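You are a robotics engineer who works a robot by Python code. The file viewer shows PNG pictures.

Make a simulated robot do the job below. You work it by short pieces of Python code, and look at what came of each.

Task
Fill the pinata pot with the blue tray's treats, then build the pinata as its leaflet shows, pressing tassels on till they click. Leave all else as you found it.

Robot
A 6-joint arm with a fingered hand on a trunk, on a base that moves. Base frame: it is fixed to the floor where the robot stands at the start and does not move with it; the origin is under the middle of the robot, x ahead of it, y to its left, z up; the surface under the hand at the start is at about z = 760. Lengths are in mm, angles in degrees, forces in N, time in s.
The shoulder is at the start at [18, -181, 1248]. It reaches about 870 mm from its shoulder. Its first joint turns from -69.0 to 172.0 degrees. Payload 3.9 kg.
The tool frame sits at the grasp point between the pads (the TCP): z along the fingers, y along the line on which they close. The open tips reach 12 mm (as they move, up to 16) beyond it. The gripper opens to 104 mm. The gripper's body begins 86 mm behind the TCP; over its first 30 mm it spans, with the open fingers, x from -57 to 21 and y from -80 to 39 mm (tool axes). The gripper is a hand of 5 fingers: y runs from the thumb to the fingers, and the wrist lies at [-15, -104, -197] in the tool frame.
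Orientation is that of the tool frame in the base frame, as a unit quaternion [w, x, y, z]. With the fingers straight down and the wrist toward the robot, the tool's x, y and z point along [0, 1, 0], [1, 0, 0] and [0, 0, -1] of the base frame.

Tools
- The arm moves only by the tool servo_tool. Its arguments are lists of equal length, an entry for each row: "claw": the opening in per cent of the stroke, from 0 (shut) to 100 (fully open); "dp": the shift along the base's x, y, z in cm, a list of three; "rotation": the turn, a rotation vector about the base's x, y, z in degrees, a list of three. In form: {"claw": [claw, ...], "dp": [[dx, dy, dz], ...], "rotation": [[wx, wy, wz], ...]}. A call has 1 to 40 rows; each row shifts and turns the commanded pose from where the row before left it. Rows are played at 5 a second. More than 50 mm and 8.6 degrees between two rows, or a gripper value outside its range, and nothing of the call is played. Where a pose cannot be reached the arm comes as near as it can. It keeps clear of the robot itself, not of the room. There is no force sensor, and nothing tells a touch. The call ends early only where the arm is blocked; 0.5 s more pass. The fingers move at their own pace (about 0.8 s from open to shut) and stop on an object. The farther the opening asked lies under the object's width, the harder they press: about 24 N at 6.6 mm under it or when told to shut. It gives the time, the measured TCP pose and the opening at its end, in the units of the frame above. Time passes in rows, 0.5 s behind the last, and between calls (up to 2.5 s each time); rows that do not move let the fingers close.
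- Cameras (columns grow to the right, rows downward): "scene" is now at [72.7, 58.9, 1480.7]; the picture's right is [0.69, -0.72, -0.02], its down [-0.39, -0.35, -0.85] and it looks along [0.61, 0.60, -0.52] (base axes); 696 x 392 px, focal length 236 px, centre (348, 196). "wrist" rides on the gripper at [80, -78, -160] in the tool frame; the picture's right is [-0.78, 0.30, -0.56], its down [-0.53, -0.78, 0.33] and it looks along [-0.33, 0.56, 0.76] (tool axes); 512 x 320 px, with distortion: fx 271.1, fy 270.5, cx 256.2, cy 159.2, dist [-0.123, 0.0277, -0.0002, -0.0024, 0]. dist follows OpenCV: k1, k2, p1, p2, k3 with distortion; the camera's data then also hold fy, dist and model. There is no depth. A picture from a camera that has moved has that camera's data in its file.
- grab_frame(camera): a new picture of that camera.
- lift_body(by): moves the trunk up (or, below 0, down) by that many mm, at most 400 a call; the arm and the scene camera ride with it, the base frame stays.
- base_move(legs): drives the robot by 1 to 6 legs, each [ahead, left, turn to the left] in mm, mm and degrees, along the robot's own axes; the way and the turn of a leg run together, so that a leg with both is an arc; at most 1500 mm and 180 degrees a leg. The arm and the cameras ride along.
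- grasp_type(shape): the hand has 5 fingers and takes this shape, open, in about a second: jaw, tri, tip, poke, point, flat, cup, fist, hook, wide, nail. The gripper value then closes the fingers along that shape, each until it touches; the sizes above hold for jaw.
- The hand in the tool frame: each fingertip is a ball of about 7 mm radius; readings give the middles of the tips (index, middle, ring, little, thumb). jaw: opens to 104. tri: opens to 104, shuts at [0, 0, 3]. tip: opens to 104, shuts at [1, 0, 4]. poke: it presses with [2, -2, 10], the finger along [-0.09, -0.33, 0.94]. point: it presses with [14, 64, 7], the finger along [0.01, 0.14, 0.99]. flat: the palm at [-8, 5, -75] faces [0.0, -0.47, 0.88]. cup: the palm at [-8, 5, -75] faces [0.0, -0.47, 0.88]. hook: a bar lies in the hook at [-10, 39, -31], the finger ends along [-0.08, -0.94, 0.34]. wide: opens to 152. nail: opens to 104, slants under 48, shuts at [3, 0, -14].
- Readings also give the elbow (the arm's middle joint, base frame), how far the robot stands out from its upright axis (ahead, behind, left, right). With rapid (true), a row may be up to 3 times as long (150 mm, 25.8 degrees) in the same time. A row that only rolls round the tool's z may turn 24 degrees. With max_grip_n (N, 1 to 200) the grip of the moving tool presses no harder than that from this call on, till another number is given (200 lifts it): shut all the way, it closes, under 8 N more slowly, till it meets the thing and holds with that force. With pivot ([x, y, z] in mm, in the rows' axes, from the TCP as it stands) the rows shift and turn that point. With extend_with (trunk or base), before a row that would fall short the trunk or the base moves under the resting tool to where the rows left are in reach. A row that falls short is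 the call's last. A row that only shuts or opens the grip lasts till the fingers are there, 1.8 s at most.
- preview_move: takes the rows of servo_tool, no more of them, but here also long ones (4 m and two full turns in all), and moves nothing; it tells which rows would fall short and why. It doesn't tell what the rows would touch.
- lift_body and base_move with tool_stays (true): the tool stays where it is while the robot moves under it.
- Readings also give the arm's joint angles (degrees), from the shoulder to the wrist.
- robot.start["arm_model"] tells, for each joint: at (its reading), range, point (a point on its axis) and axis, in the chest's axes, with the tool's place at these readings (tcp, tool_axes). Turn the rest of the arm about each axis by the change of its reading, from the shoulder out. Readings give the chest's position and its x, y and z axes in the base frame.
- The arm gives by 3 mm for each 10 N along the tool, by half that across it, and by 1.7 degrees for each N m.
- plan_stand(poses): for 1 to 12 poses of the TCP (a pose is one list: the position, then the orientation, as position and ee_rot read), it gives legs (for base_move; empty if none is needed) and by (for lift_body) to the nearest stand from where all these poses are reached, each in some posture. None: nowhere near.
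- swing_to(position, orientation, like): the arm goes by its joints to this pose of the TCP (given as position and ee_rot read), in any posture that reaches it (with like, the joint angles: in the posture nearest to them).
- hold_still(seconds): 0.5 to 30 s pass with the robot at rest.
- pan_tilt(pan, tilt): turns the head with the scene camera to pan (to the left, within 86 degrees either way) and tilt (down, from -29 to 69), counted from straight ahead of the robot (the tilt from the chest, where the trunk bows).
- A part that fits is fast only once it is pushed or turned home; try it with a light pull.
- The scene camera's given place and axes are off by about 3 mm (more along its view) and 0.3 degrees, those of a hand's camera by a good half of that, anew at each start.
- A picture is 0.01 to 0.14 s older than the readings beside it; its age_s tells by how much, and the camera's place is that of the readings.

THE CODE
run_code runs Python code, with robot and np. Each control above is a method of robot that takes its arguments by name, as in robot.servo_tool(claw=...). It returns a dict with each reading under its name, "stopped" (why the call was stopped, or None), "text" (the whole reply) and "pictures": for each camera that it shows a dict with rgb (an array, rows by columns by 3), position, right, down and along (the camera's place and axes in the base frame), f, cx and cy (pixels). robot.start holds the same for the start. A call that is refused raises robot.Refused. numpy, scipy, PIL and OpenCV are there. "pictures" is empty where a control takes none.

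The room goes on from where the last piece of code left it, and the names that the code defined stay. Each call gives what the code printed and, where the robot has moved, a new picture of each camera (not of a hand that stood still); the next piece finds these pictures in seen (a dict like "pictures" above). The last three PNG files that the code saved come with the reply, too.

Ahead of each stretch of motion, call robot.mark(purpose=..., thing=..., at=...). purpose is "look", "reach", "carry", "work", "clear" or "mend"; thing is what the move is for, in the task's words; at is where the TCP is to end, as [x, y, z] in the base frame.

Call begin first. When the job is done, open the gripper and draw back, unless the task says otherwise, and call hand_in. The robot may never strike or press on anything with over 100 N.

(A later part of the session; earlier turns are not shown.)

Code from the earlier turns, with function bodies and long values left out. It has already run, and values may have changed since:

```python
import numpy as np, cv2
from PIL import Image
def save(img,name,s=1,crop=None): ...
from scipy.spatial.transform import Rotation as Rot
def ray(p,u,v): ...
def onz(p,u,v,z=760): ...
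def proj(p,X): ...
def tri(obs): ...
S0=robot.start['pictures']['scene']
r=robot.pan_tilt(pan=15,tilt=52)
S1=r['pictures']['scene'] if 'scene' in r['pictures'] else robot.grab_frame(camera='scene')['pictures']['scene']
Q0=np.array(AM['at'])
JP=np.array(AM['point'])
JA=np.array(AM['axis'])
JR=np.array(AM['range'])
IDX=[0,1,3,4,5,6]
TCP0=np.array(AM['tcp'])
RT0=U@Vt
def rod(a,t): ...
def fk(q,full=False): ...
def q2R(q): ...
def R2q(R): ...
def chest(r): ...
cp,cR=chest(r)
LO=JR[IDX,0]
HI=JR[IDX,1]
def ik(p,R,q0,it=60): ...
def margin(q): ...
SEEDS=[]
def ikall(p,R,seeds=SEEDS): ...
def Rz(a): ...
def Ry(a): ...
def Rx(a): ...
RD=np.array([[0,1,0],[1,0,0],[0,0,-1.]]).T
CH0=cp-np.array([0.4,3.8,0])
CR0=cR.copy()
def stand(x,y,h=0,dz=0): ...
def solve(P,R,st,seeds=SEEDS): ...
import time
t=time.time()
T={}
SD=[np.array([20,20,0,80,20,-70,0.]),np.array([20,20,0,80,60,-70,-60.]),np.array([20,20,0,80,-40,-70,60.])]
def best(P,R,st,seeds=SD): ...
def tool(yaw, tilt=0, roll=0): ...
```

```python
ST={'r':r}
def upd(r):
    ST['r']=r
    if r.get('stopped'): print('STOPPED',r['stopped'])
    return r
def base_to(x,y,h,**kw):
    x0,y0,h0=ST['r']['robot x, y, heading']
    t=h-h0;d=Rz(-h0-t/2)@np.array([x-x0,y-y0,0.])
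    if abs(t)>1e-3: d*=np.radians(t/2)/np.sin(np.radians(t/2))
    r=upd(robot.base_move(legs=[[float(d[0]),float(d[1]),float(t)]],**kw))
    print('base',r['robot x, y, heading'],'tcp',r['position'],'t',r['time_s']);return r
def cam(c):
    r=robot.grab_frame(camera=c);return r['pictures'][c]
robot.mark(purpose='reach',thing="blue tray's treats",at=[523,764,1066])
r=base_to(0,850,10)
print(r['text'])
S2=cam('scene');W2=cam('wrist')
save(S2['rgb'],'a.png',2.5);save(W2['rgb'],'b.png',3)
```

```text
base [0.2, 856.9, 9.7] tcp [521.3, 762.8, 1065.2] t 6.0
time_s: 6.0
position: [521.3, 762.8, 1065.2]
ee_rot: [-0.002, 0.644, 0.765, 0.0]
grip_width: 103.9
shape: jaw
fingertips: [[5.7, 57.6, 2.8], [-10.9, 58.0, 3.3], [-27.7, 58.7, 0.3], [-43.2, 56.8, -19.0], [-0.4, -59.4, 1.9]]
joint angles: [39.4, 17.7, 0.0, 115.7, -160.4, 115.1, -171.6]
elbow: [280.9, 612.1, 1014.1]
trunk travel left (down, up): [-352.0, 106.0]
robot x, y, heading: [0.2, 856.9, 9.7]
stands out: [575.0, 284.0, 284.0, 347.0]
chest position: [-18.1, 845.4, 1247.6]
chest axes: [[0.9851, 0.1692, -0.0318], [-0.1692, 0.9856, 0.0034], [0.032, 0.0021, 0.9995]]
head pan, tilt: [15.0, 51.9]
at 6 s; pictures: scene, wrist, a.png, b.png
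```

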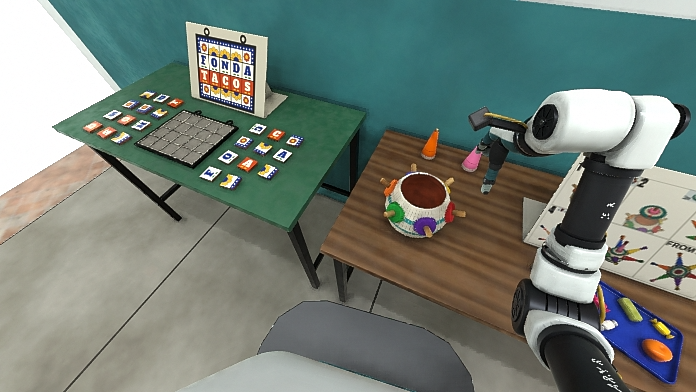

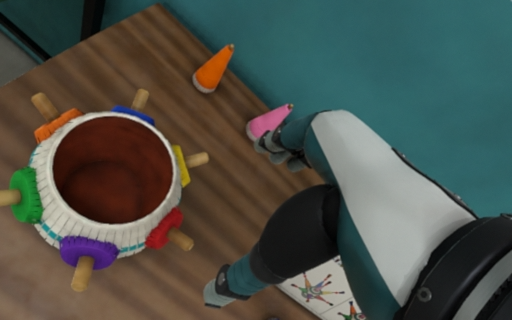

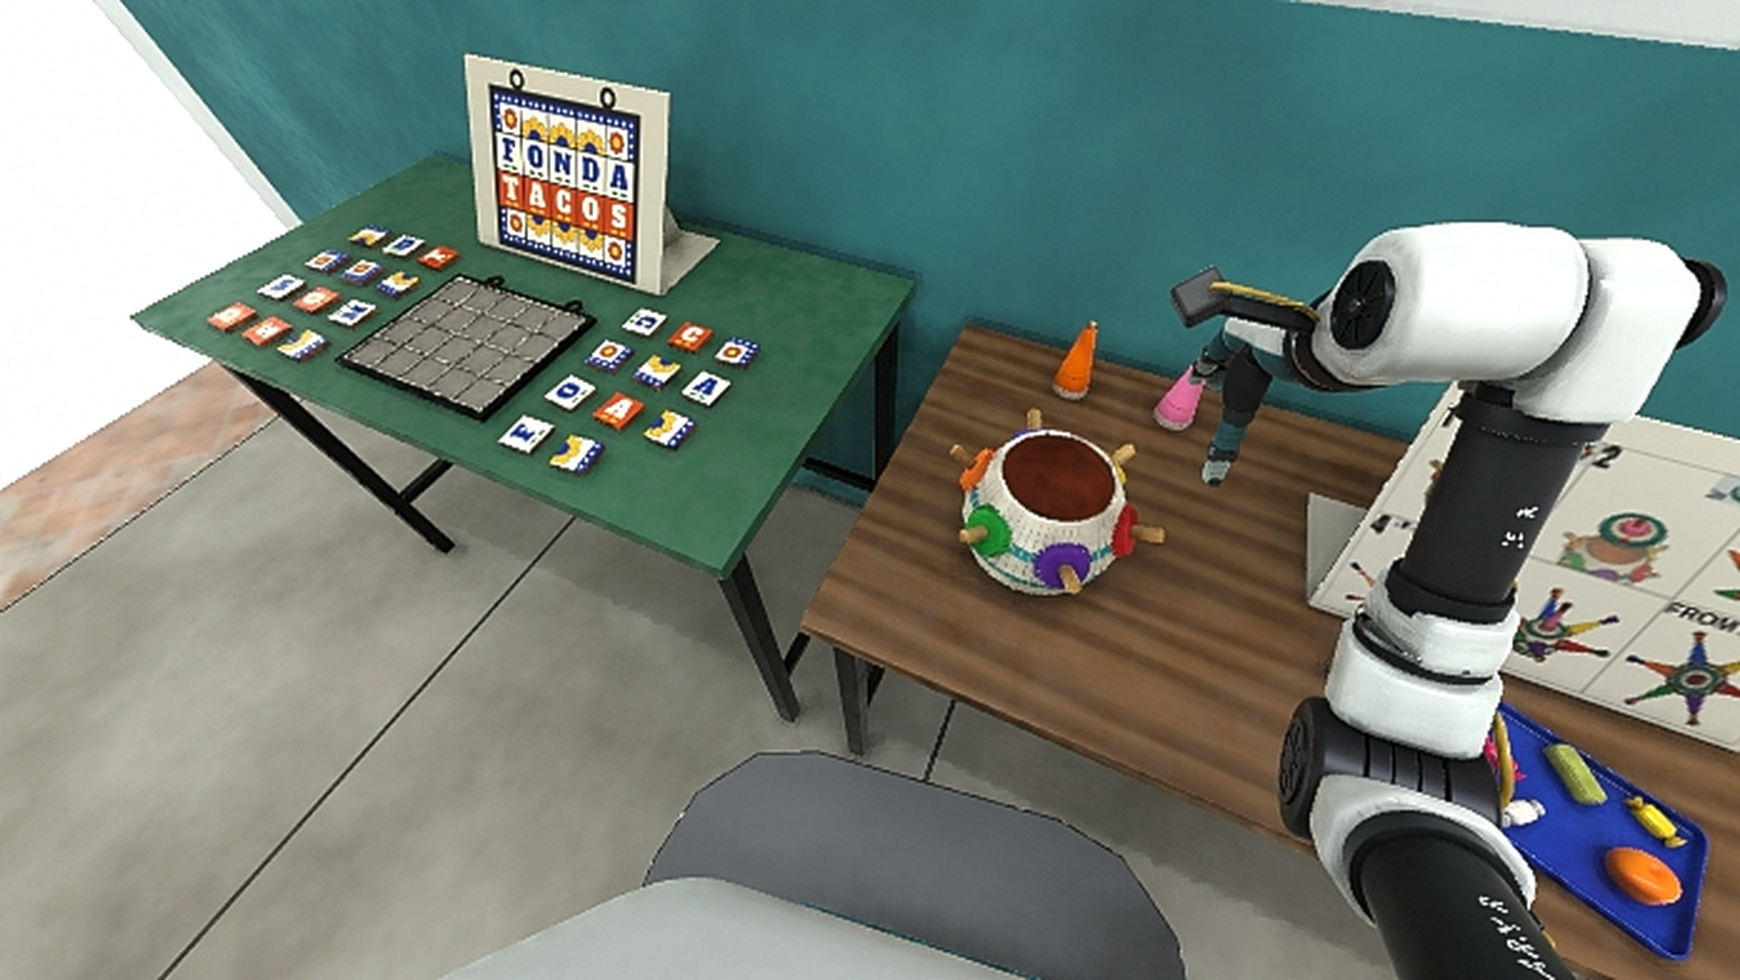

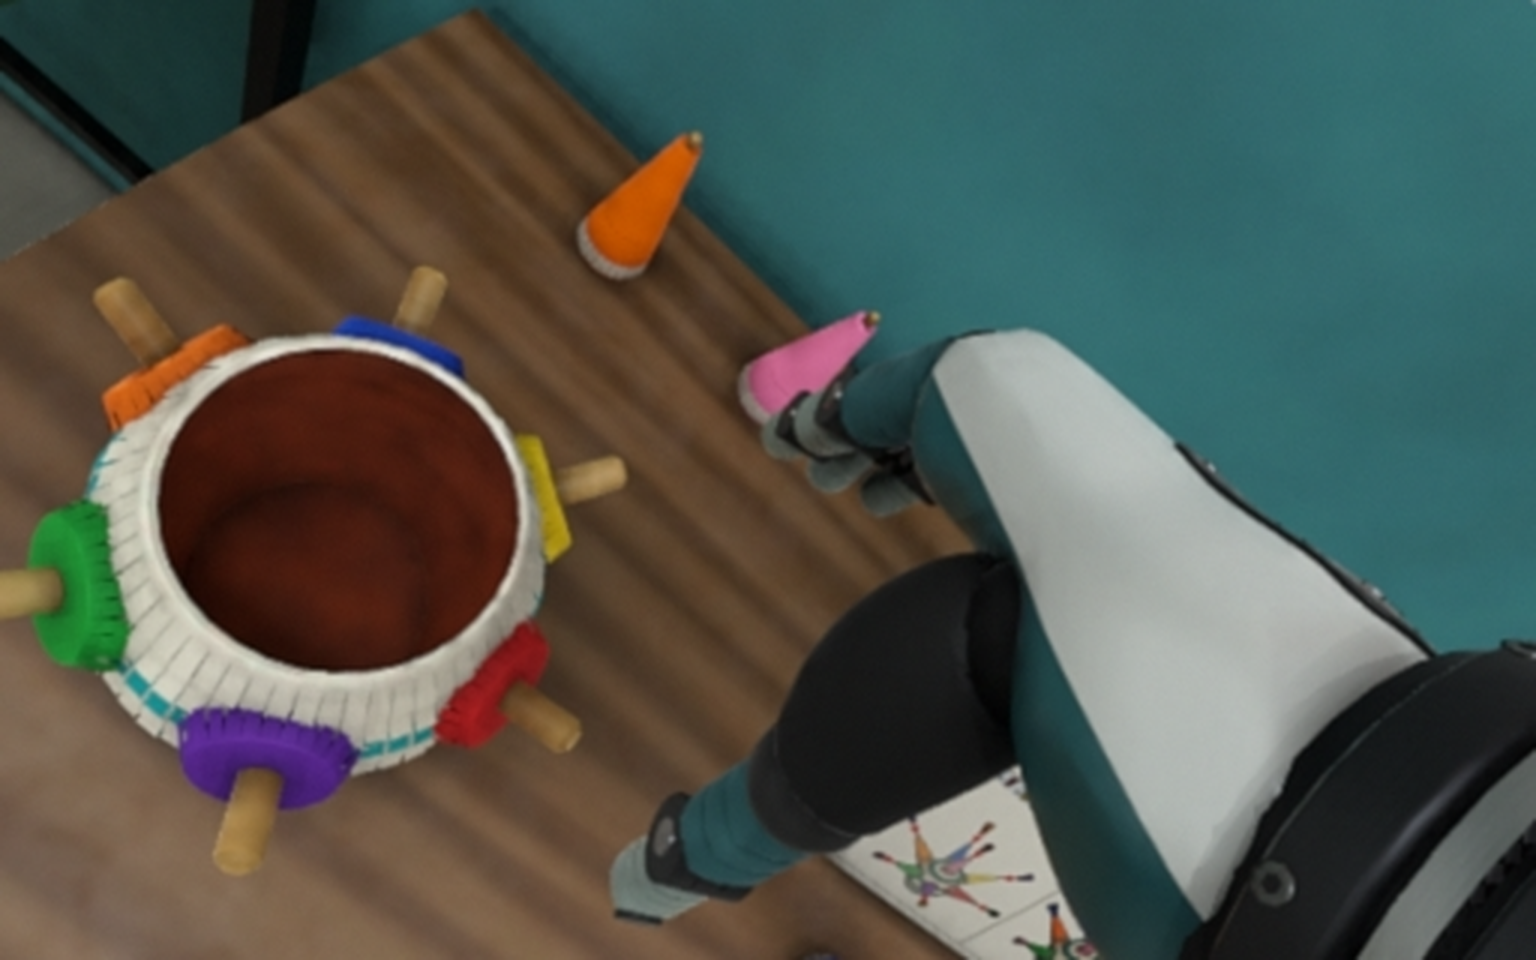

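```python
from PIL import ImageDraw
def zoom(p,name,crop,s,pts=None,grid=10,gain=1.0,lines=None):
    x0,y0,x1,y1=[int(c) for c in crop];H,W=p['rgb'].shape[:2]
    x0=max(x0,0);y0=max(y0,0);x1=min(x1,W);y1=min(y1,H)
    a=p['rgb'][y0:y1,x0:x1]
    if gain!=1: a=(255*(a/255.)**(1/gain)).astype(np.uint8)
    im=Image.fromarray(a).resize(((x1-x0)*s,(y1-y0)*s),Image.BICUBIC);d=ImageDraw.Draw(im)
    T=lambda u,v:((u-x0+.5)*s,(v-y0+.5)*s)
    if grid:
        for u in range(-(-x0//grid)*grid,x1,grid):
            d.line([T(u,y0-.5),(T(u,0)[0],7)],fill=(255,255,0));d.text((T(u,0)[0]+2,7),str(u),fill=(255,255,0))
            for v in range(-(-y0//grid)*grid,y1,grid):
                x,y=T(u,v);d.ellipse([x-1,y-1,x+1,y+1],fill=(255,255,255))
        for v in range(-(-y0//grid)*grid,y1,grid):
            d.line([(0,T(0,v)[1]),(7,T(0,v)[1])],fill=(255,255,0));d.text((9,T(0,v)[1]-5),str(v),fill=(255,255,0))
    if pts is not None:
        for u,v in np.atleast_2d(pts):
            x,y=T(u,v);d.ellipse([x-1.5,y-1.5,x+1.5,y+1.5],fill=(0,255,0))
    if lines is not None:
        for L in lines: d.line([T(u,v) for u,v in L],fill=(0,255,255),width=1)
    if name: im.save(name)
    return im
zoom(W2,'a.png',(0,75,225,305),6)
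zoom(S2,'b.png',(372,155,475,245),12)
zoom(S1,'c.png',(105,112,205,185),12)
```

```text
at 6 s; pictures: a.png, b.png, c.png
```

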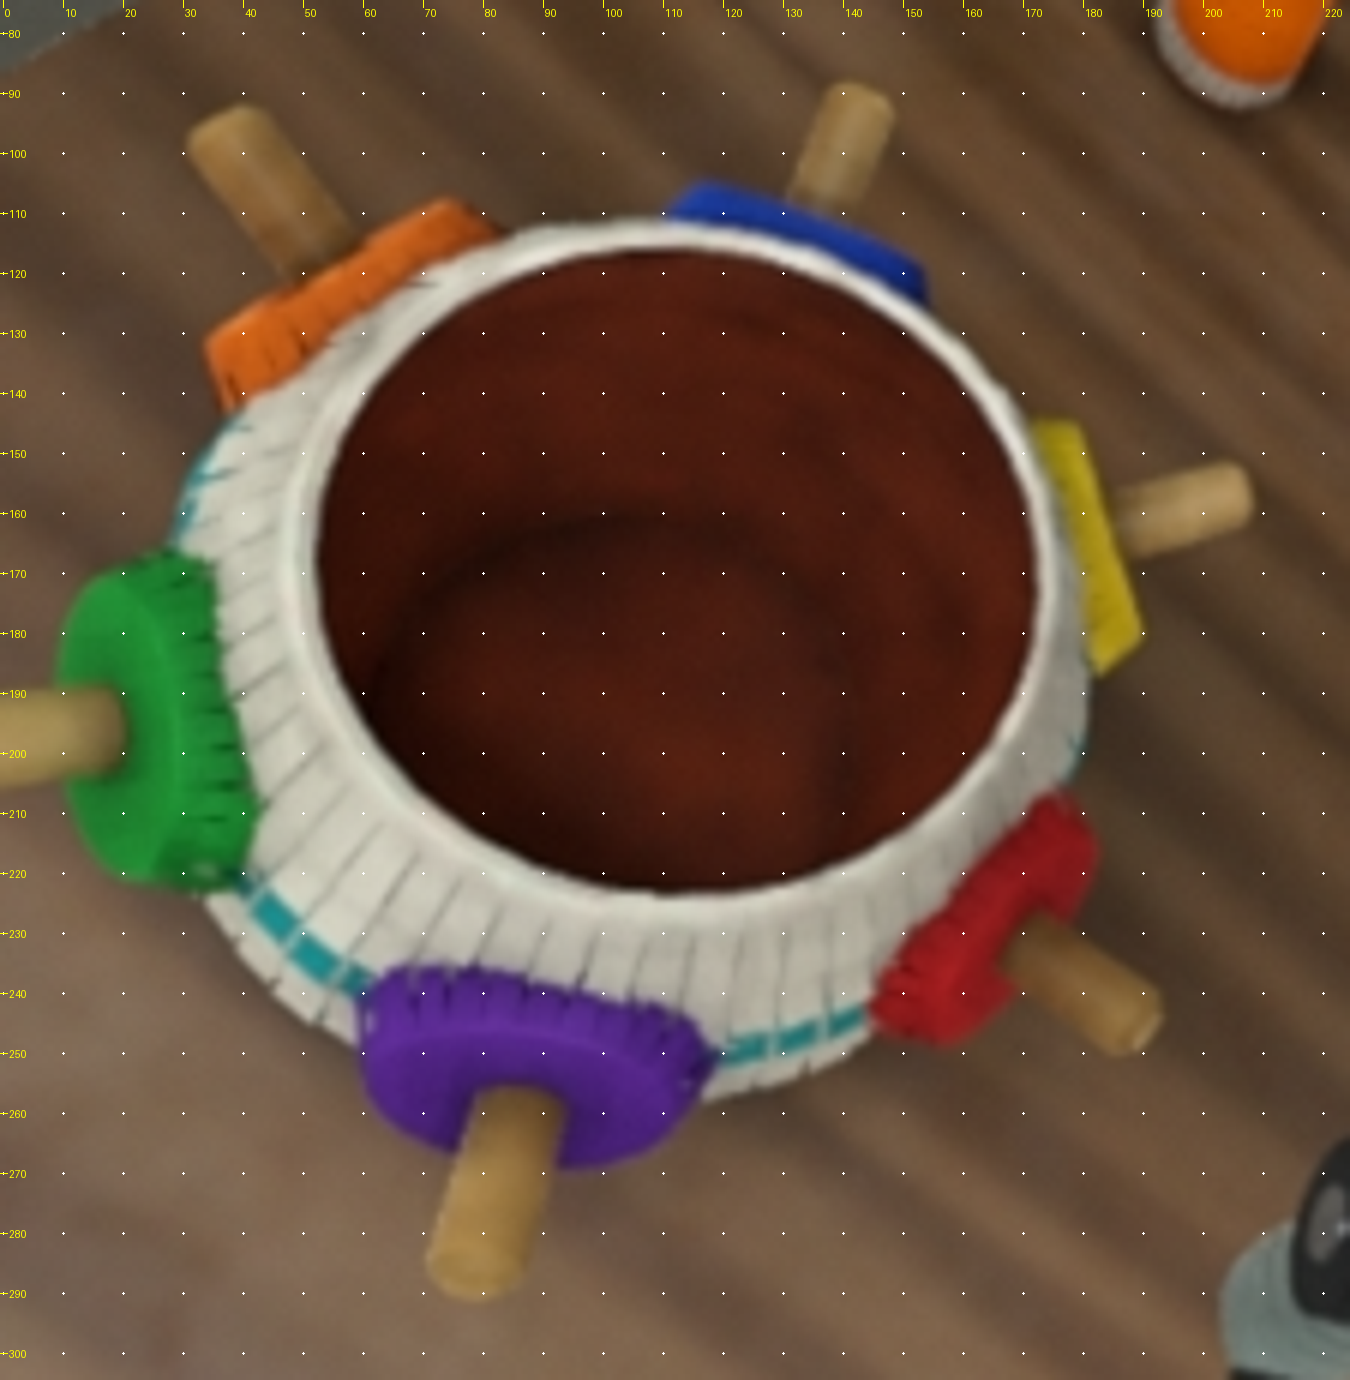

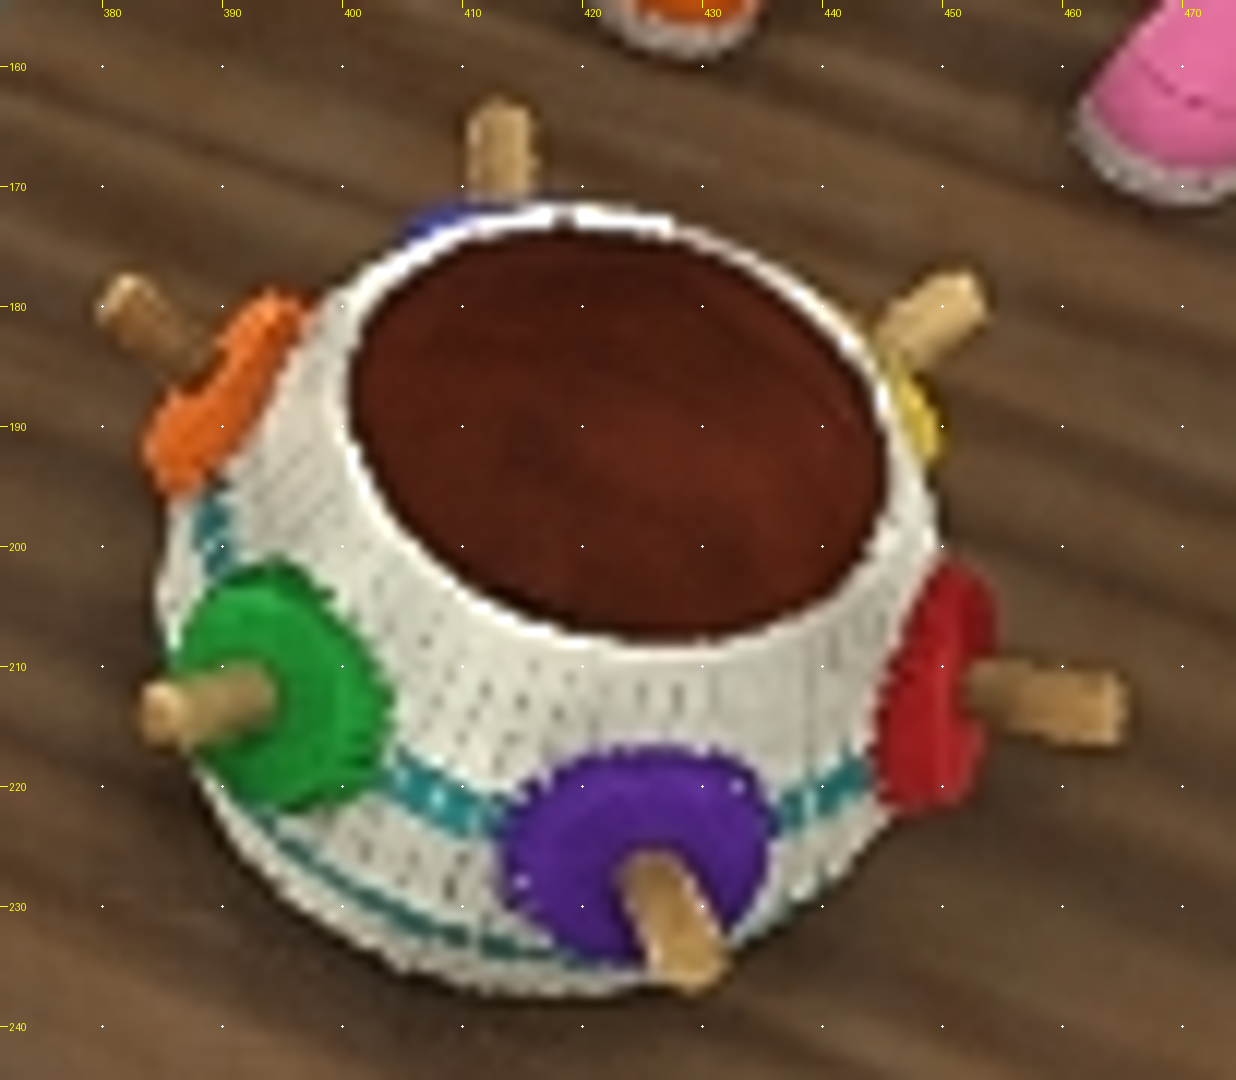

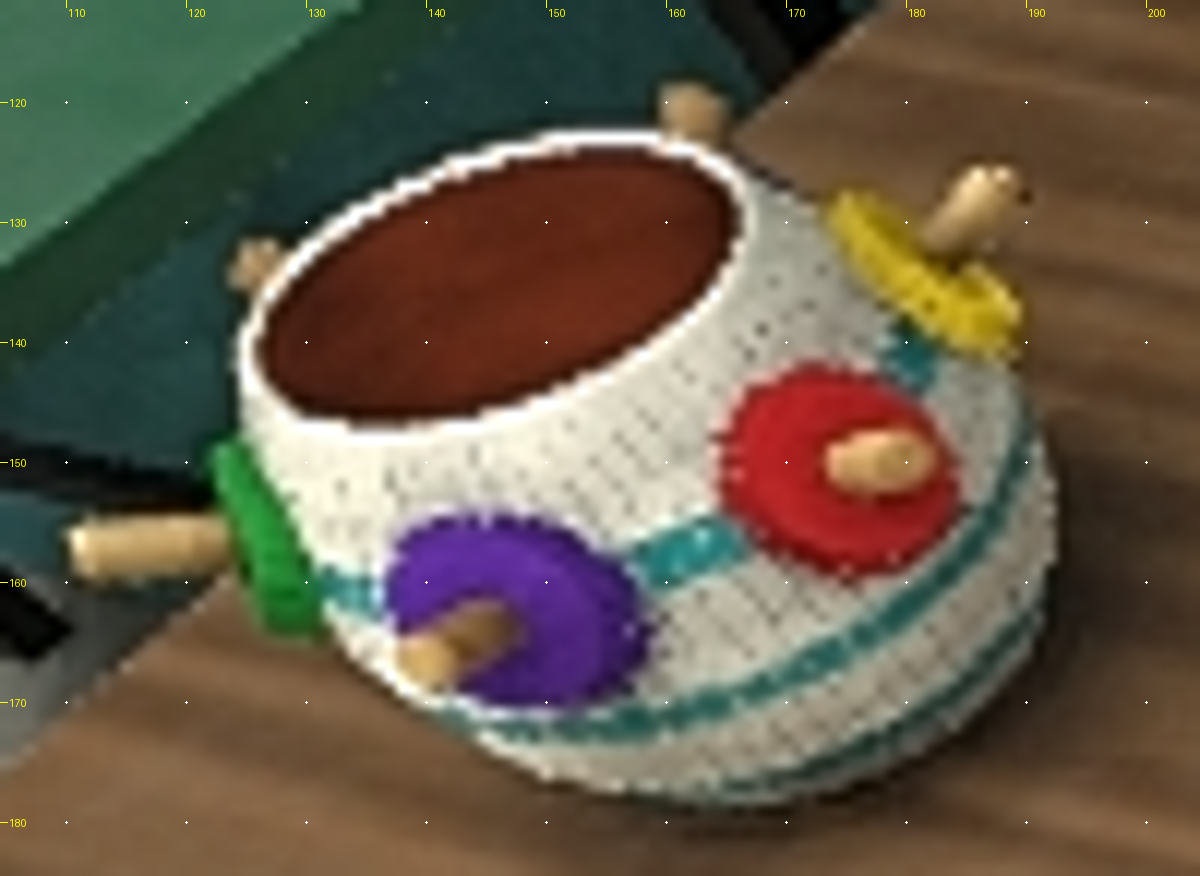

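```python
from scipy.optimize import least_squares
from scipy.ndimage import map_coordinates, gaussian_filter
from skimage import measure
```

```text
Traceback (most recent call last):
  File "code10", line 4, in <module>
    from skimage import measure
ModuleNotFoundError: No module named 'skimage'
at 6 s; pictures: none, as the robot has not moved
```

```python
from scipy.optimize import least_squares
from scipy.ndimage import map_coordinates, gaussian_filter
def samp(p,uv):
    a=p['rgb'].astype(float);uv=np.asarray(uv)
    return np.stack([map_coordinates(a[...,c],[uv[...,1],uv[...,0]],order=1,mode='nearest') for c in range(3)],-1)
def radial_edge(p,c,rmax,fun,n=60,rmin=0):
    out=[]
    for a in np.linspace(0,2*np.pi,n,endpoint=False):
        t=np.arange(rmin,rmax,.1);uv=np.array(c)+np.outer(t,[np.cos(a),np.sin(a)])
        v=fun(samp(p,uv));i=np.argmax(v>0)
        if i>0: out.append(uv[i])
    return np.array(out)
def rays(p,uv):
    uv=np.atleast_2d(np.array(uv,float))
    if 'dist' in p:
        K=np.array([[p['f'],0,p['cx']],[0,p['fy'],p['cy']],[0,0,1]])
        xy=cv2.undistortPointsIter(uv[:,None,:].copy(),K,np.array(p['dist'],float),None,None,(cv2.TERM_CRITERIA_COUNT|cv2.TERM_CRITERIA_EPS,50,1e-9))[:,0]
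    else: xy=(uv-[p['cx'],p['cy']])/p['f']
    d=p['along']+np.outer(xy[:,0],p['right'])+np.outer(xy[:,1],p['down'])
    return np.array(p['position'],float),d/np.linalg.norm(d,axis=1)[:,None]
def onzs(p,uv,z):
    o,d=rays(p,uv);return o+d*((z-o[2])/d[:,2])[:,None]
rimE={'W2':(W2,radial_edge(W2,(112,170),75,lambda c:c[:,1]-105)),'S2':(S2,radial_edge(S2,(423,191),30,lambda c:c[:,1]-135)),'S1':(S1,radial_edge(S1,(146,135),30,lambda c:c[:,1]-135))}
COL=['blue','orange','green','purple','red','yellow']
tipobs={'blue':[(W2,143,90.5),(S2,413.2,163.3),(S1,162,120.5)],'orange':[(W2,36.5,95),(S2,381.5,179),(S1,125.5,133)],'green':[(S2,385,214),(S1,111,157)],
'purple':[(W2,77.5,286),(S2,429,235),(S1,139.8,166.5)],'red':[(W2,190,246),(S2,464.5,213.7),(S1,179.5,149.8)],'yellow':[(W2,207,156),(S2,452.3,178.5),(S1,187.8,127)]}
baseobs={'green':[(W2,16,196),(S2,393,212),(S1,124.5,156.5)],'purple':[(W2,86,259.5),(S2,425.5,227.5),(S1,145.5,163.5)],'red':[(W2,170.5,232),(S2,453,212),(S1,175,150)]}
for k,o in tipobs.items(): print(k,tri(o))
for k,o in baseobs.items(): print('b',k,tri(o))
def pegdir(az,el): return np.array([np.cos(np.radians(az))*np.cos(np.radians(el)),np.sin(np.radians(az))*np.cos(np.radians(el)),np.sin(np.radians(el))])
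def res(x):
    cx,cy,zr,rr,az,el,rb,zb,L=x;e=[]
    for k,(p,E) in rimE.items():
        X=onzs(p,E,zr);e+=list((np.hypot(X[:,0]-cx,X[:,1]-cy)-rr)*0.3*(1 if k=='W2' else .4))
    for i,k in enumerate(COL):
        a=az+60*i;B=np.array([cx,cy,zb])+rb*pegdir(a,0)
        for p,u,v in tipobs[k]: e+=list(proj(p,B+L*pegdir(a,el))-[u,v])
        for p,u,v in baseobs.get(k,[]): e+=list(proj(p,B)-[u,v])
    return np.array(e)
s=least_squares(res,[535,880,910,60,20,30,85,880,35]);print(s.x,np.sqrt(np.mean(s.fun**2)))
POT=s.x
```

```text
blue (array([645.2, 918.7, 895.3]), [[-1.5, -0.3], [0.1, 0.9], [0.2, -0.9]])
orange (array([543.2, 989.4, 897.2]), [[-2.5, -0.2], [0.3, -0.0], [0.6, -0.1]])
green (array([427.5, 938.5, 897.2]), [[-0.0, 0.1], [0.0, -0.1]])
purple (array([418.4, 814.3, 892.8]), [[-1.8, 1.8], [-0.1, -0.5], [0.6, -0.1]])
red (array([519.5, 740.7, 894.6]), [[-1.3, 0.9], [-0.1, 0.2], [0.4, -0.6]])
yellow (array([633.5, 793.3, 895.5]), [[-1.4, 0.3], [0.2, 0.3], [0.2, -0.6]])
b green (array([453. , 921.6, 880.9]), [[-1.4, 0.4], [-0.1, 0.3], [0.4, -0.4]])
b purple (array([443.5, 825.5, 879.9]), [[-2.1, 0.8], [0.2, -0.0], [0.6, -0.3]])
b red (array([521.7, 768.4, 884.1]), [[-1.1, 1.0], [-0.1, -0.2], [0.3, -0.3]])
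[532.9 865.  922.2  61.6  24.5  26.5  97.1 881.6  30.9] 0.37513249999497505
at 6 s; pictures: none, as the robot has not moved
```

```python
def unit(v): v=np.array(v,float);return v/np.linalg.norm(v)
def cur():
    r=ST['r'];return np.array(r['position'],float),q2R(r['ee_rot'])
def curq(): return np.array(ST['r']['joint angles'],float)
def curst(): return chest(ST['r'])
def rv(A,B): return Rot.from_matrix(B@A.T).as_rotvec()
def lerp(a,b,t): return (a[0]+(b[0]-a[0])*t,Rot.from_rotvec(rv(a[1],b[1])*t).as_matrix()@a[1],a[2]+(b[2]-a[2])*t)
def dense(wps):
    # wps: (P,R,claw,blend,vmax) ; vmax = mm per row on the way to that point
    segs=[];n=len(wps);out=[(wps[0][:3],wps[1][4])]
    L=[max(np.linalg.norm(wps[i+1][0]-wps[i][0]),np.degrees(np.linalg.norm(rv(wps[i][1],wps[i+1][1])))*4,1e-6) for i in range(n-1)]
    for i in range(n-1):
        a,b=wps[i],wps[i+1]
        t0=0 if i==0 else min(a[3]/L[i],.5);t1=1 if i==n-2 else 1-min(b[3]/L[i],.5)
        for t in np.linspace(t0,t1,max(2,int(L[i]*(t1-t0)/2)+2))[1:]: out.append((lerp(a,b,t),b[4]))
        if i<n-2 and b[3]>0:
            c=wps[i+2];A=lerp(a,b,t1);C=lerp(b,c,min(b[3]/L[i+1],.5))
            for t in np.linspace(0,1,max(6,int(b[3])))[1:]: out.append((lerp(lerp(A,b,t),lerp(b,C,t),t),b[4]+(c[4]-b[4])*t))
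    return out
def plan(wps,start=None,acc=14,wmax=8.0):
    P,R,c=start if start is not None else CMD
    W=[(np.array(P,float),R,c,0,45)]
    for w in wps:
        w=dict(w);W.append((np.array(w.get('p',W[-1][0]),float),w.get('R',W[-1][1]),w.get('c',W[-1][2]),w.get('b',40),w.get('v',45)))
    D=dense(W);n=len(D)
    ds=np.array([max(np.linalg.norm(D[i+1][0][0]-D[i][0][0]),np.degrees(np.linalg.norm(rv(D[i][0][1],D[i+1][0][1])))*45/wmax,1e-6) for i in range(n-1)])
    v=np.array([d[1] for d in D],float);v[0]=min(v[0],3);v[-1]=min(v[-1],2)
    for i in range(1,n): v[i]=min(v[i],np.sqrt(v[i-1]**2+2*acc*ds[i-1]))
    for i in range(n-2,-1,-1): v[i]=min(v[i],np.sqrt(v[i+1]**2+2*acc*ds[i]))
    T=np.r_[0,np.cumsum(ds/((v[1:]+v[:-1])/2))];N=max(1,int(np.ceil(T[-1])))
    out=[]
    for t in np.linspace(0,T[-1],N+1)[1:]:
        i=min(np.searchsorted(T,t),n-1);i=max(i,1);out.append(lerp(D[i-1][0],D[i][0],np.clip((t-T[i-1])/(T[i]-T[i-1]),0,1)))
    return out
def rows(poses,start=None):
    a=start if start is not None else CMD;dp=[];ro=[];cl=[]
    for b in poses:
        dp.append(((b[0]-a[0])/10).tolist());ro.append(np.degrees(rv(a[1],b[1])).tolist());cl.append(float(np.clip(b[2],0,100)));a=b
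    return dict(claw=cl,dp=dp,rotation=ro)
def track(poses,q=None,st=None):
    q=curq() if q is None else q;c,cr=curst() if st is None else st;Q=[];E=[]
    for P,R,*_ in poses:
        q,n=ik(cr.T@(P-c),cr.T@R,q);Q.append(q);E.append(n)
    return np.array(Q),np.array(E)
# ---- robot body as spheres
def cap(a,b,r,r2=None,step=12):
    a=np.array(a,float);b=np.array(b,float);n=max(2,int(np.linalg.norm(b-a)/step)+1);r2=r if r2 is None else r2
    return np.c_[np.linspace(a,b,n),np.linspace(r,r2,n)]
def hand_spheres(op):
    h=op/2+7;S=[];zt=4+4*np.sin(np.pi*np.clip(op/104,0,1))
    for x,dz in ((6,0),(-11,0),(-28,-3),(-43,-18)):
        tip=np.array([x,h,zt+dz]);mid=np.array([x,0.55*h+32,-28+dz*.6]);kn=np.array([x+2,42,-66])
        S+= [cap(tip,mid,7.5,10,6),cap(mid,kn,10,13,8),cap(kn,[x*.8-3,-25,-108],15,20)]
    tip=np.array([0,-h,zt]);mid=np.array([2,-0.5*h-25,-35])
    S+=[cap(tip,mid,7.5,12,6),cap(mid,[3,-35,-90],13,19,8)]
    S+=[cap([-15,-45,-118],[-15,-104,-197],38,45),cap([20,-85,-175],[80,-80,-165],15,15),np.array([[82,-80,-165,28]])]
    return np.vstack(S)
def body(q,st,op):
    c,cr=st;p,R,pts,ax=fk(q,True);H=hand_spheres(op)
    S=[np.c_[p+H[:,:3]@R.T,H[:,3]]]
    w=pts[4];S+=[cap(w-ax[4]*45,w+ax[4]*70,45,40,20),cap(pts[3]+ax[3]*0,pts[3]+ax[3]*((w-pts[3])@ax[3]),52,45,20),cap(pts[2],pts[3],58,55,20),cap(pts[1],pts[2],60,58,25)]
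    S=np.vstack(S);S[:,:3]=c+S[:,:3]@cr.T;return S,len(H)
def d_cone(X,B,a,L,r0,r1):
    d=X-B;t=d@a;rad=np.linalg.norm(d-np.outer(t,a),axis=1);tc=np.clip(t,0,L);dr=rad-(r0+(r1-r0)*tc/L)
    return np.where(dr>0,np.hypot(dr,t-tc),np.where(t==tc,dr,np.abs(t-tc)))
def d_box(X,C,R,h):
    d=np.abs((X-C)@R)-h;return np.linalg.norm(np.maximum(d,0),axis=1)+np.minimum(d.max(1),0)
ZU=np.array([0,0,1.])
ENV={'table':lambda X:d_box(X,np.array([635,428,745]),np.eye(3),np.array([320,670,15])),
'wall':lambda X:975-X[:,0],
'leaflet':lambda X:np.minimum(d_box(X,np.array([654,319,904]),Ry(20.5),np.array([4,214,156])),d_box(X,np.array([735,319,890]),Ry(-14),np.array([6,214,150]))),
}
def addcone(n,B,a=ZU,L=125): ENV[n]=lambda X,B=np.array(B,float),a=a:d_cone(X,B,a,L,29,6)
CONES=dict(blue=(507,476),orange=(866,900),pink=(866,733),purple=(863,112),yellow=(672,-68),red=(521,-95))
for n,xy in CONES.items(): addcone('c_'+n,[*xy,760])
def d_pot(X):
    r=np.hypot(X[:,0]-POT[0],X[:,1]-POT[1]);z=X[:,2]
    prof=np.array([[55,760],[85,790],[98,840],[90,880],[66,922],[60,922],[84,880],[92,840],[80,795],[50,768],[0,768]],float)
    d=np.full(len(X),1e9);Pq=np.c_[r,z]
    for a,b in zip(prof[:-1],prof[1:]):
        t=np.clip((Pq-a)@(b-a)/((b-a)@(b-a)),0,1);d=np.minimum(d,np.linalg.norm(Pq-a-np.outer(t,b-a),axis=1))
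    return d
ENV['pot']=d_pot
def peg(k):
    a=POT[4]+60*COL.index(k);return np.array([POT[0],POT[1],POT[7]])+POT[6]*pegdir(a,0),pegdir(a,POT[5])
ENV['pegs']=lambda X:np.min([d_cone(X,*peg(k),POT[8],7,7) for k in COL],0)
def clear(Q,st,ops,skip=(),extra=None,show=60):
    res={}
    for i,q in enumerate(Q):
        S,nh=body(q,st,ops[i] if np.ndim(ops) else ops)
        if extra is not None:
            p,R=fk(q);S=np.vstack([S,np.c_[st[0]+(p+extra[:,:3]@R.T)@st[1].T,extra[:,3]]])
        for n,f in ENV.items():
            if n in skip: continue
            d=f(S[:,:3])-S[:,3];j=np.argmin(d)
            if n not in res or d[j]<res[n][0]: res[n]=(round(float(d[j])),i,'hand' if j<nh else ('arm' if extra is None or j<len(S)-len(extra) else 'load'))
    return {k:v for k,v in res.items() if v[0]<show}
def check(poses,skip=(),extra=None,q=None,st=None):
    st=curst() if st is None else st
    Q,E=track(poses,q,st)
    print('rows',len(poses),'ikerr %.4f'%E.max(),'margin %.0f'%min(margin(q) for q in Q),'maxdq %.0f'%(np.abs(np.diff(Q,axis=0)).max() if len(Q)>1 else 0),'qend',Q[-1][IDX].round(),'clear',clear(Q,st,[p[2]*1.04 for p in poses],skip,extra))
    return Q
def go(poses,**kw):
    global CMD
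    for i in range(0,len(poses),40):
        ch=poses[i:i+40];r=upd(robot.servo_tool(**rows(ch),**kw));CMD=ch[-1]
        P,R=cur()
        if r['stopped']: print(r['text']);CMD=(P,R,CMD[2]);raise RuntimeError('stopped')
    print('t',r['time_s'],'at',P,'err',P-CMD[0],'rot',np.degrees(rv(CMD[1],R)),'grip',r['grip_width'])
    return r
def sync(c=None):
    global CMD
    P,R=cur();CMD=(P,R,CMD[2] if c is None else c)
sync(100)
st=curst()
for P,yaw,tilt in (((410,322,950),42,15),((410,322,930),42,15),((400,320,980),42,20)):
    q1=best(P,tool(yaw,tilt),st);print(q1)
    Q=np.linspace(curq(),q1,21);X=np.array([st[0]+st[1]@fk(q)[0] for q in Q])
    d=unit(X[-1]-X[0]);print(np.linalg.norm((X-X[0])-np.outer((X-X[0])@d,d),axis=1).max(),clear(Q,st,104,show=150))
print(X[::2])
```

```text
None
Traceback (most recent call last):
  File "code12", line 119, in <module>
    Q=np.linspace(curq(),q1,21);X=np.array([st[0]+st[1]@fk(q)[0] for q in Q])
TypeError: unsupported operand type(s) for -: 'NoneType' and 'float'
at 6 s; pictures: none, as the robot has not moved
```

```python
for z in (775,820,860,900,950):
  for yaw,tilt in ((42,0),(42,15),(42,30),(20,15),(0,15),(-50,0)):
    print(z,yaw,tilt,[q[IDX].round().astype(int).tolist() for q in solve((420,330,z),tool(yaw,tilt),st,SEEDS[::2]+SD)])
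```

```text
775 42 0 [[-12, 68, 70, 111, -52, -71], [-6, 60, 44, -65, 61, 83]]
775 42 15 [[-8, 66, 55, 133, -58, -94], [-3, 55, 33, -49, 69, 67]]
775 42 30 [[13, 58, 24, 134, -81, -112]]
775 20 15 [[-29, 61, 63, -20, 32, 72], [-31, 76, 71, 163, -26, -95]]
775 0 15 [[-41, 80, 74, -146, -11, -127], [-49, 84, 92, 124, 16, -34]]
775 -50 0 [[-23, 73, 85, -146, 49, -102], [-24, 56, 95, 14, -57, 84]]
820 42 0 [[-24, 82, 75, 129, -44, -74], [-17, 68, 54, -54, 57, 87]]
820 42 15 [[-20, 76, 63, 149, -53, -96], [-16, 63, 47, -37, 62, 71]]
820 42 30 [[-4, 56, 30, -33, 78, 60], [-8, 67, 46, 154, -70, -107]]
820 20 15 []
820 0 15 []
820 -50 0 [[-42, 98, 90, -137, 40, -79]]
860 42 0 []
860 42 15 [[-55, 87, 66, 15, 51, 51], [-35, 76, 59, -13, 54, 66]]
860 42 30 [[-19, 63, 45, -19, 70, 61]]
860 20 15 []
860 0 15 []
860 -50 0 []
900 42 0 []
900 42 15 []
900 42 30 []
900 20 15 []
900 0 15 []
900 -50 0 []
950 42 0 []
950 42 15 []
950 42 30 []
950 20 15 []
950 0 15 []
950 -50 0 []
at 6 s; pictures: none, as the robot has not moved
```

```python
KS=[np.array([[0,-a[2],a[1]],[a[2],0,-a[0]],[-a[1],a[0],0]]) for a in JA]
def bfk(Q):
    N=len(Q);R=np.tile(np.eye(3),(N,1,1));t=np.zeros((N,3));pts=[];ax=[]
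    for i in IDX:
        pts.append(R@JP[i]+t);ax.append(R@JA[i]);th=np.radians(Q[:,i]-Q0[i])
        Ri=np.eye(3)+np.sin(th)[:,None,None]*KS[i]+(1-np.cos(th))[:,None,None]*(KS[i]@KS[i])
        ti=JP[i]-Ri@JP[i];t=np.einsum('nij,nj->ni',R,ti)+t;R=R@Ri
    return R@TCP0+t,R@RT0,np.stack(pts,1),np.stack(ax,1)
def bjac(pp,pts,ax): return np.concatenate([np.cross(ax,pp[:,None]-pts).transpose(0,2,1)/200,ax.transpose(0,2,1)],1)
def bik(P,R,Q,it=30):
    Q=Q.copy();E=np.ones(len(Q));act=np.arange(len(Q))
    for k in range(it):
        pp,RR,pts,ax=bfk(Q[act])
        e=np.c_[(P[act]-pp)/200,Rot.from_matrix(R[act]@RR.transpose(0,2,1)).as_rotvec()];n=np.linalg.norm(e,axis=1);E[act]=n
        m=n>5e-4
        if not m.any(): break
        J=bjac(pp[m],pts[m],ax[m]);e=e[m];n=n[m];act=act[m]
        dq=np.einsum('nji,nj->ni',J,np.linalg.solve(J@J.transpose(0,2,1)+(0.001+.05*n)[:,None,None]*np.eye(6),e[...,None])[...,0])
        dq*=np.minimum(1,.5/np.abs(dq).max(1))[:,None]
        Q[np.ix_(act,IDX)]=np.clip(Q[act][:,IDX]+np.degrees(dq),LO,HI)
    return Q,E
def bmargin(Q): return np.minimum(Q[:,IDX]-LO,HI-Q[:,IDX]).min(1)
def bsv(Q):
    pp,RR,pts,ax=bfk(Q);return np.linalg.svd(bjac(pts[:,4],pts,ax),compute_uv=False)[:,-1]
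def bstands(SS):
    C=[];CR=[]
    for s in SS:
        c,cr=stand(*s);C.append(c);CR.append(cr)
    return np.array(C),np.array(CR)
def bpath(poses,SS,seed=SD[0],neg=True):
    C,CR=bstands(SS);Q=np.tile(seed,(len(SS),1));mg=np.full(len(SS),999.);sv=mg.copy();QQ=[]
    for j,(P,R,*_) in enumerate(poses):
        Q,E=bik(np.einsum('nji,nj->ni',CR,P-C),CR.transpose(0,2,1)@R,Q,40 if j==0 else 15)
        m=bmargin(Q);m[E>3e-3]=-1
        if neg: m[Q[:,5]>0]=-1
        mg=np.minimum(mg,m);sv=np.minimum(sv,bsv(Q));QQ.append(Q)
    return mg,sv,np.array(QQ)
import itertools
def treatpath(P,yaw):
    P=np.array(P,float)
    return plan([dict(p=P+[0,0,70],b=30),dict(p=[450,520,945],R=tool((yaw+45)/2,10),b=100),dict(p=[533,865,985],R=tool(55,12)),dict(p=[533,865,900])],start=(P,tool(yaw),30))
paths=[treatpath((426,337,775),42),treatpath((474,217,775),-49),treatpath((478,348,775),-50)]
SS=[(0,857,9.7,0),(0,857,9.7,50),(0,857,9.7,100)]+list(itertools.product((-100,-50,0),(750,800,850,900),(0,5,10,15,20),(0,100)))
t=time.time();o=[bpath(p,SS)[:2] for p in paths];print(time.time()-t)
mg=np.min([a[0] for a in o],0);sv=np.min([a[1] for a in o],0)
for i in [0,1,2]+list(np.argsort(-np.minimum(mg/15,sv/.2))[:10]): print(SS[i],[(int(a[0][i]),round(a[1][i],2)) for a in o])
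```

```text
2.9895057678222656
(0, 857, 9.7, 0) [(-1, np.float64(0.0)), (-1, np.float64(0.04)), (-1, np.float64(0.03))]
(0, 857, 9.7, 50) [(-1, np.float64(0.01)), (-1, np.float64(0.02)), (14, np.float64(0.02))]
(0, 857, 9.7, 100) [(15, np.float64(0.14)), (15, np.float64(0.14)), (15, np.float64(0.35))]
(-100, 750, 20, 100) [(18, np.float64(0.32)), (18, np.float64(0.23)), (18, np.float64(0.46))]
(-50, 800, 15, 100) [(15, np.float64(0.24)), (15, np.float64(0.24)), (15, np.float64(0.49))]
(-100, 800, 10, 0) [(12, np.float64(0.36)), (12, np.float64(0.3)), (11, np.float64(0.53))]
(-100, 750, 15, 100) [(12, np.float64(0.3)), (12, np.float64(0.16)), (12, np.float64(0.43))]
(-100, 750, 15, 0) [(11, np.float64(0.21)), (11, np.float64(0.39)), (11, np.float64(0.53))]
(0, 857, 9.7, 100) [(15, np.float64(0.14)), (15, np.float64(0.14)), (15, np.float64(0.35))]
(0, 850, 10, 100) [(14, np.float64(0.14)), (14, np.float64(0.19)), (14, np.float64(0.37))]
(-50, 800, 10, 100) [(10, np.float64(0.28)), (9, np.float64(0.17)), (9, np.float64(0.47))]
(-50, 850, 5, 0) [(9, np.float64(0.33)), (9, np.float64(0.29)), (9, np.float64(0.46))]
(-50, 750, 15, 100) [(9, np.float64(0.34)), (8, np.float64(0.39)), (8, np.float64(0.53))]
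at 6 s; pictures: none, as the robot has not moved
```

```python
robot.mark(purpose='reach',thing="white treat on the blue tray",at=[426,337,776])
r=upd(robot.lift_body(by=100));print(r['text']);sync()
S3=cam('scene');W3=cam('wrist')
st=curst()
for P,yaw,tilt in (((426,337,900),42,0),((426,345,930),42,10),((430,400,960),42,15),((430,450,1000),42,20)):
    q1=best(P,tool(yaw,tilt),st);print(q1)
    if q1 is None: continue
    Q=np.linspace(curq(),q1,21);X=np.array([st[0]+st[1]@fk(q)[0] for q in Q])
    d=unit(X[-1]-X[0]);print(np.linalg.norm((X-X[0])-np.outer((X-X[0])@d,d),axis=1).max(),bsv(q1[None]),clear(Q,st,104,show=150))
    print(X[::4].round().tolist())
```

```text
time_s: 7.8
position: [522.3, 764.3, 1162.7]
ee_rot: [-0.002, 0.644, 0.765, -0.001]
grip_width: 103.9
shape: jaw
fingertips: [[5.7, 57.6, 2.8], [-10.9, 58.0, 3.3], [-27.7, 58.7, 0.3], [-43.2, 56.8, -19.0], [-0.4, -59.4, 1.9]]
joint angles: [37.9, 16.9, 0.0, 114.1, -161.5, 114.0, -172.6]
elbow: [273.3, 617.8, 1115.7]
trunk travel left (down, up): [-452.0, 6.0]
robot x, y, heading: [0.1, 856.9, 9.7]
stands out: [575.0, 284.0, 284.0, 341.0]
chest position: [-25.8, 845.2, 1347.8]
chest axes: [[0.9856, 0.1692, -0.0014], [-0.1692, 0.9856, 0.0025], [0.0018, -0.0022, 1.0]]
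head pan, tilt: [15.0, 51.9]
[-14.1  71.    0.   73.2 111.8 -50.8 -67.3]
305.30548015833193 [0.3] {'table': (127, 19, 'hand'), 'leaflet': (28, 15, 'hand'), 'c_blue': (90, 20, 'hand')}
[[521.0, 766.0, 1165.0], [469.0, 845.0, 1207.0], [507.0, 740.0, 1346.0], [643.0, 469.0, 1286.0], [605.0, 287.0, 1022.0], [426.0, 337.0, 900.0]]
[-24.   80.    0.   71.  143.1 -46.2 -86.2]
294.25806772198354 [0.2] {'table': (142, 19, 'hand'), 'leaflet': (45, 15, 'hand'), 'c_blue': (97, 20, 'hand')}
[[521.0, 766.0, 1165.0], [448.0, 837.0, 1201.0], [496.0, 708.0, 1342.0], [636.0, 422.0, 1254.0], [569.0, 261.0, 993.0], [426.0, 345.0, 930.0]]
None
None
at 8 s; pictures: scene, wrist
```

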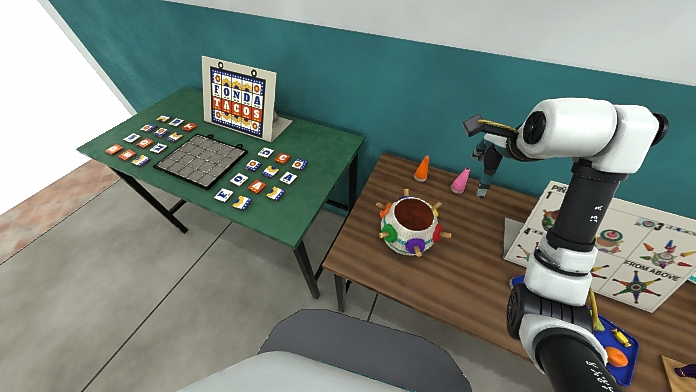

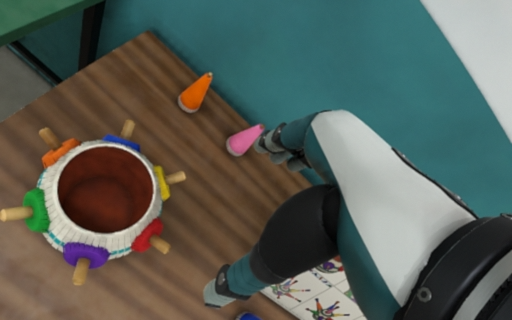

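```python
cands=list(itertools.product((480,540,600),(500,560,620,680),(1000,1060,1120,1180),(0,20,42),(15,30,45,60)))
c,cr=st
Pp=np.array([cr.T@(np.array(k[:3])-c) for k in cands]);Rr=np.array([cr.T@tool(k[3],k[4]) for k in cands])
Q,E=bik(Pp,Rr,np.tile(SD[0],(len(cands),1)),50)
ok=np.where((E<2e-3)&(Q[:,5]<0)&(bmargin(Q)>10)&(bsv(Q)>.2))[0];out=[]
for i in ok:
    QQ=np.linspace(curq(),Q[i],21);X=bfk(QQ)[0];d=unit(X[-1]-X[0]);t=np.clip((X-X[0])@d,0,np.linalg.norm(X[-1]-X[0]))
    dev=np.linalg.norm((X-X[0])-np.outer(t,d),axis=1).max()
    out.append((dev,i,np.linalg.norm(np.diff(X,axis=0),axis=1).sum()))
out.sort()
for dev,i,L in out[:14]: print(round(dev),round(L),cands[i],Q[i][IDX].round(),clear(np.linspace(curq(),Q[i],15),st,104,show=150))
```

```text
61 350 (480, 560, 1060, 0, 60) [-33.  52. 107. -93. -37. 141.] {'c_blue': (146, 14, 'hand'), 'pot': (131, 6, 'hand')}
63 360 (540, 560, 1120, 0, 60) [-20.  52. 107. -76. -28. 124.] {}
66 397 (480, 500, 1000, 0, 45) [-38.  63. 100. -82. -31. 147.] {'leaflet': (147, 13, 'hand'), 'c_blue': (85, 13, 'hand'), 'pot': (106, 7, 'hand'), 'pegs': (106, 8, 'hand')}
66 380 (480, 500, 1060, 0, 60) [-42.  68. 101. -89. -49. 156.] {'c_blue': (117, 13, 'hand'), 'pot': (123, 7, 'hand'), 'pegs': (123, 6, 'hand')}
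71 398 (480, 560, 1000, 0, 45) [-30.  44. 106. -74. -23. 119.] {'c_blue': (115, 14, 'hand'), 'pot': (131, 6, 'hand')}
73 364 (540, 560, 1060, 0, 60) [-19.  45.  98. -97. -25. 141.] {'leaflet': (135, 14, 'hand'), 'c_blue': (137, 14, 'hand'), 'pot': (144, 6, 'hand')}
78 350 (480, 620, 1060, 0, 60) [-26.  35. 110. -95. -26. 126.] {'pot': (149, 6, 'hand')}
81 385 (600, 500, 1120, 0, 60) [-10.  57.  91. -91. -20. 148.] {'leaflet': (108, 12, 'hand')}
82 393 (540, 500, 1060, 0, 60) [-24.  58.  93. -99. -31. 158.] {'leaflet': (113, 12, 'hand'), 'c_blue': (113, 13, 'hand'), 'pot': (135, 7, 'hand'), 'pegs': (143, 7, 'hand')}
84 371 (480, 620, 1000, 0, 60) [ -24.   31.  101. -115.  -27.  146.] {'c_blue': (149, 13, 'hand'), 'pot': (102, 9, 'hand'), 'pegs': (117, 9, 'hand')}
86 397 (480, 560, 1000, 0, 60) [ -28.   43.   97. -112.  -33.  155.] {'c_blue': (99, 13, 'hand'), 'pot': (103, 7, 'hand'), 'pegs': (106, 9, 'hand')}
88 364 (540, 620, 1060, 0, 60) [-14.  31. 102. -96. -19. 125.] {'leaflet': (149, 14, 'hand'), 'pegs': (149, 12, 'hand')}
94 395 (480, 620, 1120, 0, 60) [-26.  37. 120. -74. -29. 105.] {}
98 380 (600, 560, 1060, 0, 60) [  -6.   40.   88. -107.  -16.  148.] {'leaflet': (86, 14, 'hand'), 'c_blue': (148, 14, 'arm')}
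at 8 s; pictures: none, as the robot has not moved
```

```python
k=0
for dev,i,L in out:
    if Q[i][5]<-42 and dev<195 and abs(Q[i][6])<90:
        cd=cands[i];print(round(dev),round(L),cd,Q[i][IDX].round(),clear(np.linspace(curq(),Q[i],15),st,104,show=150))
        ps=plan([dict(p=[426,345,900],R=tool(42,0),c=50)],start=(np.array(cd[:3],float),tool(cd[3],cd[4]),100));QQ=check(ps,q=Q[i]);print('   sv',bsv(QQ).min());k+=1
        if k>7:break
```

```text
at 8 s; pictures: none, as the robot has not moved
```

```python
k=0
for dev,i,L in out:
    if Q[i][5]<-35 and abs(Q[i][6])<100:
        cd=cands[i];print(round(dev),round(L),cd,Q[i][IDX].round(),clear(np.linspace(curq(),Q[i],15),st,104,show=150))
        ps=plan([dict(p=[426,345,900],R=tool(42,0),c=50)],start=(np.array(cd[:3],float),tool(cd[3],cd[4]),100));QQ=check(ps,q=Q[i]);print('   sv',bsv(QQ).min());k+=1
        if k>7:break
```

```text
197 833 (540, 560, 1000, 0, 30) [-11.  32. 112.  -2. -37.  37.] {'leaflet': (90, 14, 'hand'), 'c_blue': (107, 14, 'hand')}
rows 10 ikerr 0.4350 margin 0 maxdq 16 qend [-66. 104.  73.  35.  37.  43.] clear {'c_blue': (49, 5, 'hand')}
   sv 0.03570626947819861
226 868 (480, 620, 1000, 0, 30) [-17.  18. 124. -10. -43.  29.] {}
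rows 10 ikerr 0.4350 margin 0 maxdq 36 qend [-66. 104.  73.  35.  37.  43.] clear {'c_blue': (44, 5, 'hand')}
   sv 4.510067297797105e-16
226 896 (480, 560, 1000, 0, 15) [-17.  43. 124.  10. -55.  41.] {'leaflet': (130, 13, 'hand'), 'c_blue': (134, 14, 'hand')}
rows 9 ikerr 0.0456 margin 20 maxdq 52 qend [-10.  63.  51. -64.  59.  89.] clear {'c_blue': (47, 4, 'hand')}
   sv 5.513734823140719e-16
229 916 (600, 560, 1000, 0, 30) [  2.  27. 102.   5. -39.  24.] {'leaflet': (34, 14, 'hand'), 'c_blue': (113, 14, 'hand')}
rows 10 ikerr 0.0001 margin 40 maxdq 30 qend [-16.  72.  75. 112. -49. -66.] clear {'leaflet': (37, 0, 'hand'), 'c_blue': (50, 3, 'hand')}
   sv 0.18114132801644428
230 832 (540, 560, 1060, 0, 30) [-10.  41. 120.   2. -46.  42.] {'leaflet': (106, 14, 'hand')}
rows 10 ikerr 0.0514 margin 24 maxdq 26 qend [-10.  63.  51. -64.  59.  89.] clear {}
   sv 3.0902897095501715e-16
231 919 (540, 500, 1000, 0, 15) [ -9.  49. 110.  22. -49.  34.] {'leaflet': (76, 13, 'hand'), 'c_blue': (92, 14, 'hand')}
rows 9 ikerr 0.4350 margin 0 maxdq 24 qend [-66. 104.  73.  35.  37.  43.] clear {'c_blue': (58, 4, 'hand')}
   sv 0.04064329704872627
240 916 (540, 620, 1000, 0, 30) [ -6.  16. 115.  -6. -44.  23.] {'leaflet': (107, 14, 'hand'), 'pegs': (135, 14, 'hand')}
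rows 10 ikerr 0.4350 margin 0 maxdq 25 qend [-66. 104.  73.  35.  37.  43.] clear {'c_blue': (43, 5, 'hand')}
   sv 0.032337196713700285
240 866 (600, 500, 1060, 0, 30) [ -1.  45. 106.  14. -39.  34.] {'leaflet': (55, 14, 'hand'), 'c_blue': (141, 14, 'hand')}
rows 10 ikerr 0.4350 margin 0 maxdq 19 qend [-66. 104.  73.  35.  37.  43.] clear {'leaflet': (56, 0, 'hand')}
   sv 0.027579455667279557
at 8 s; pictures: none, as the robot has not moved
```

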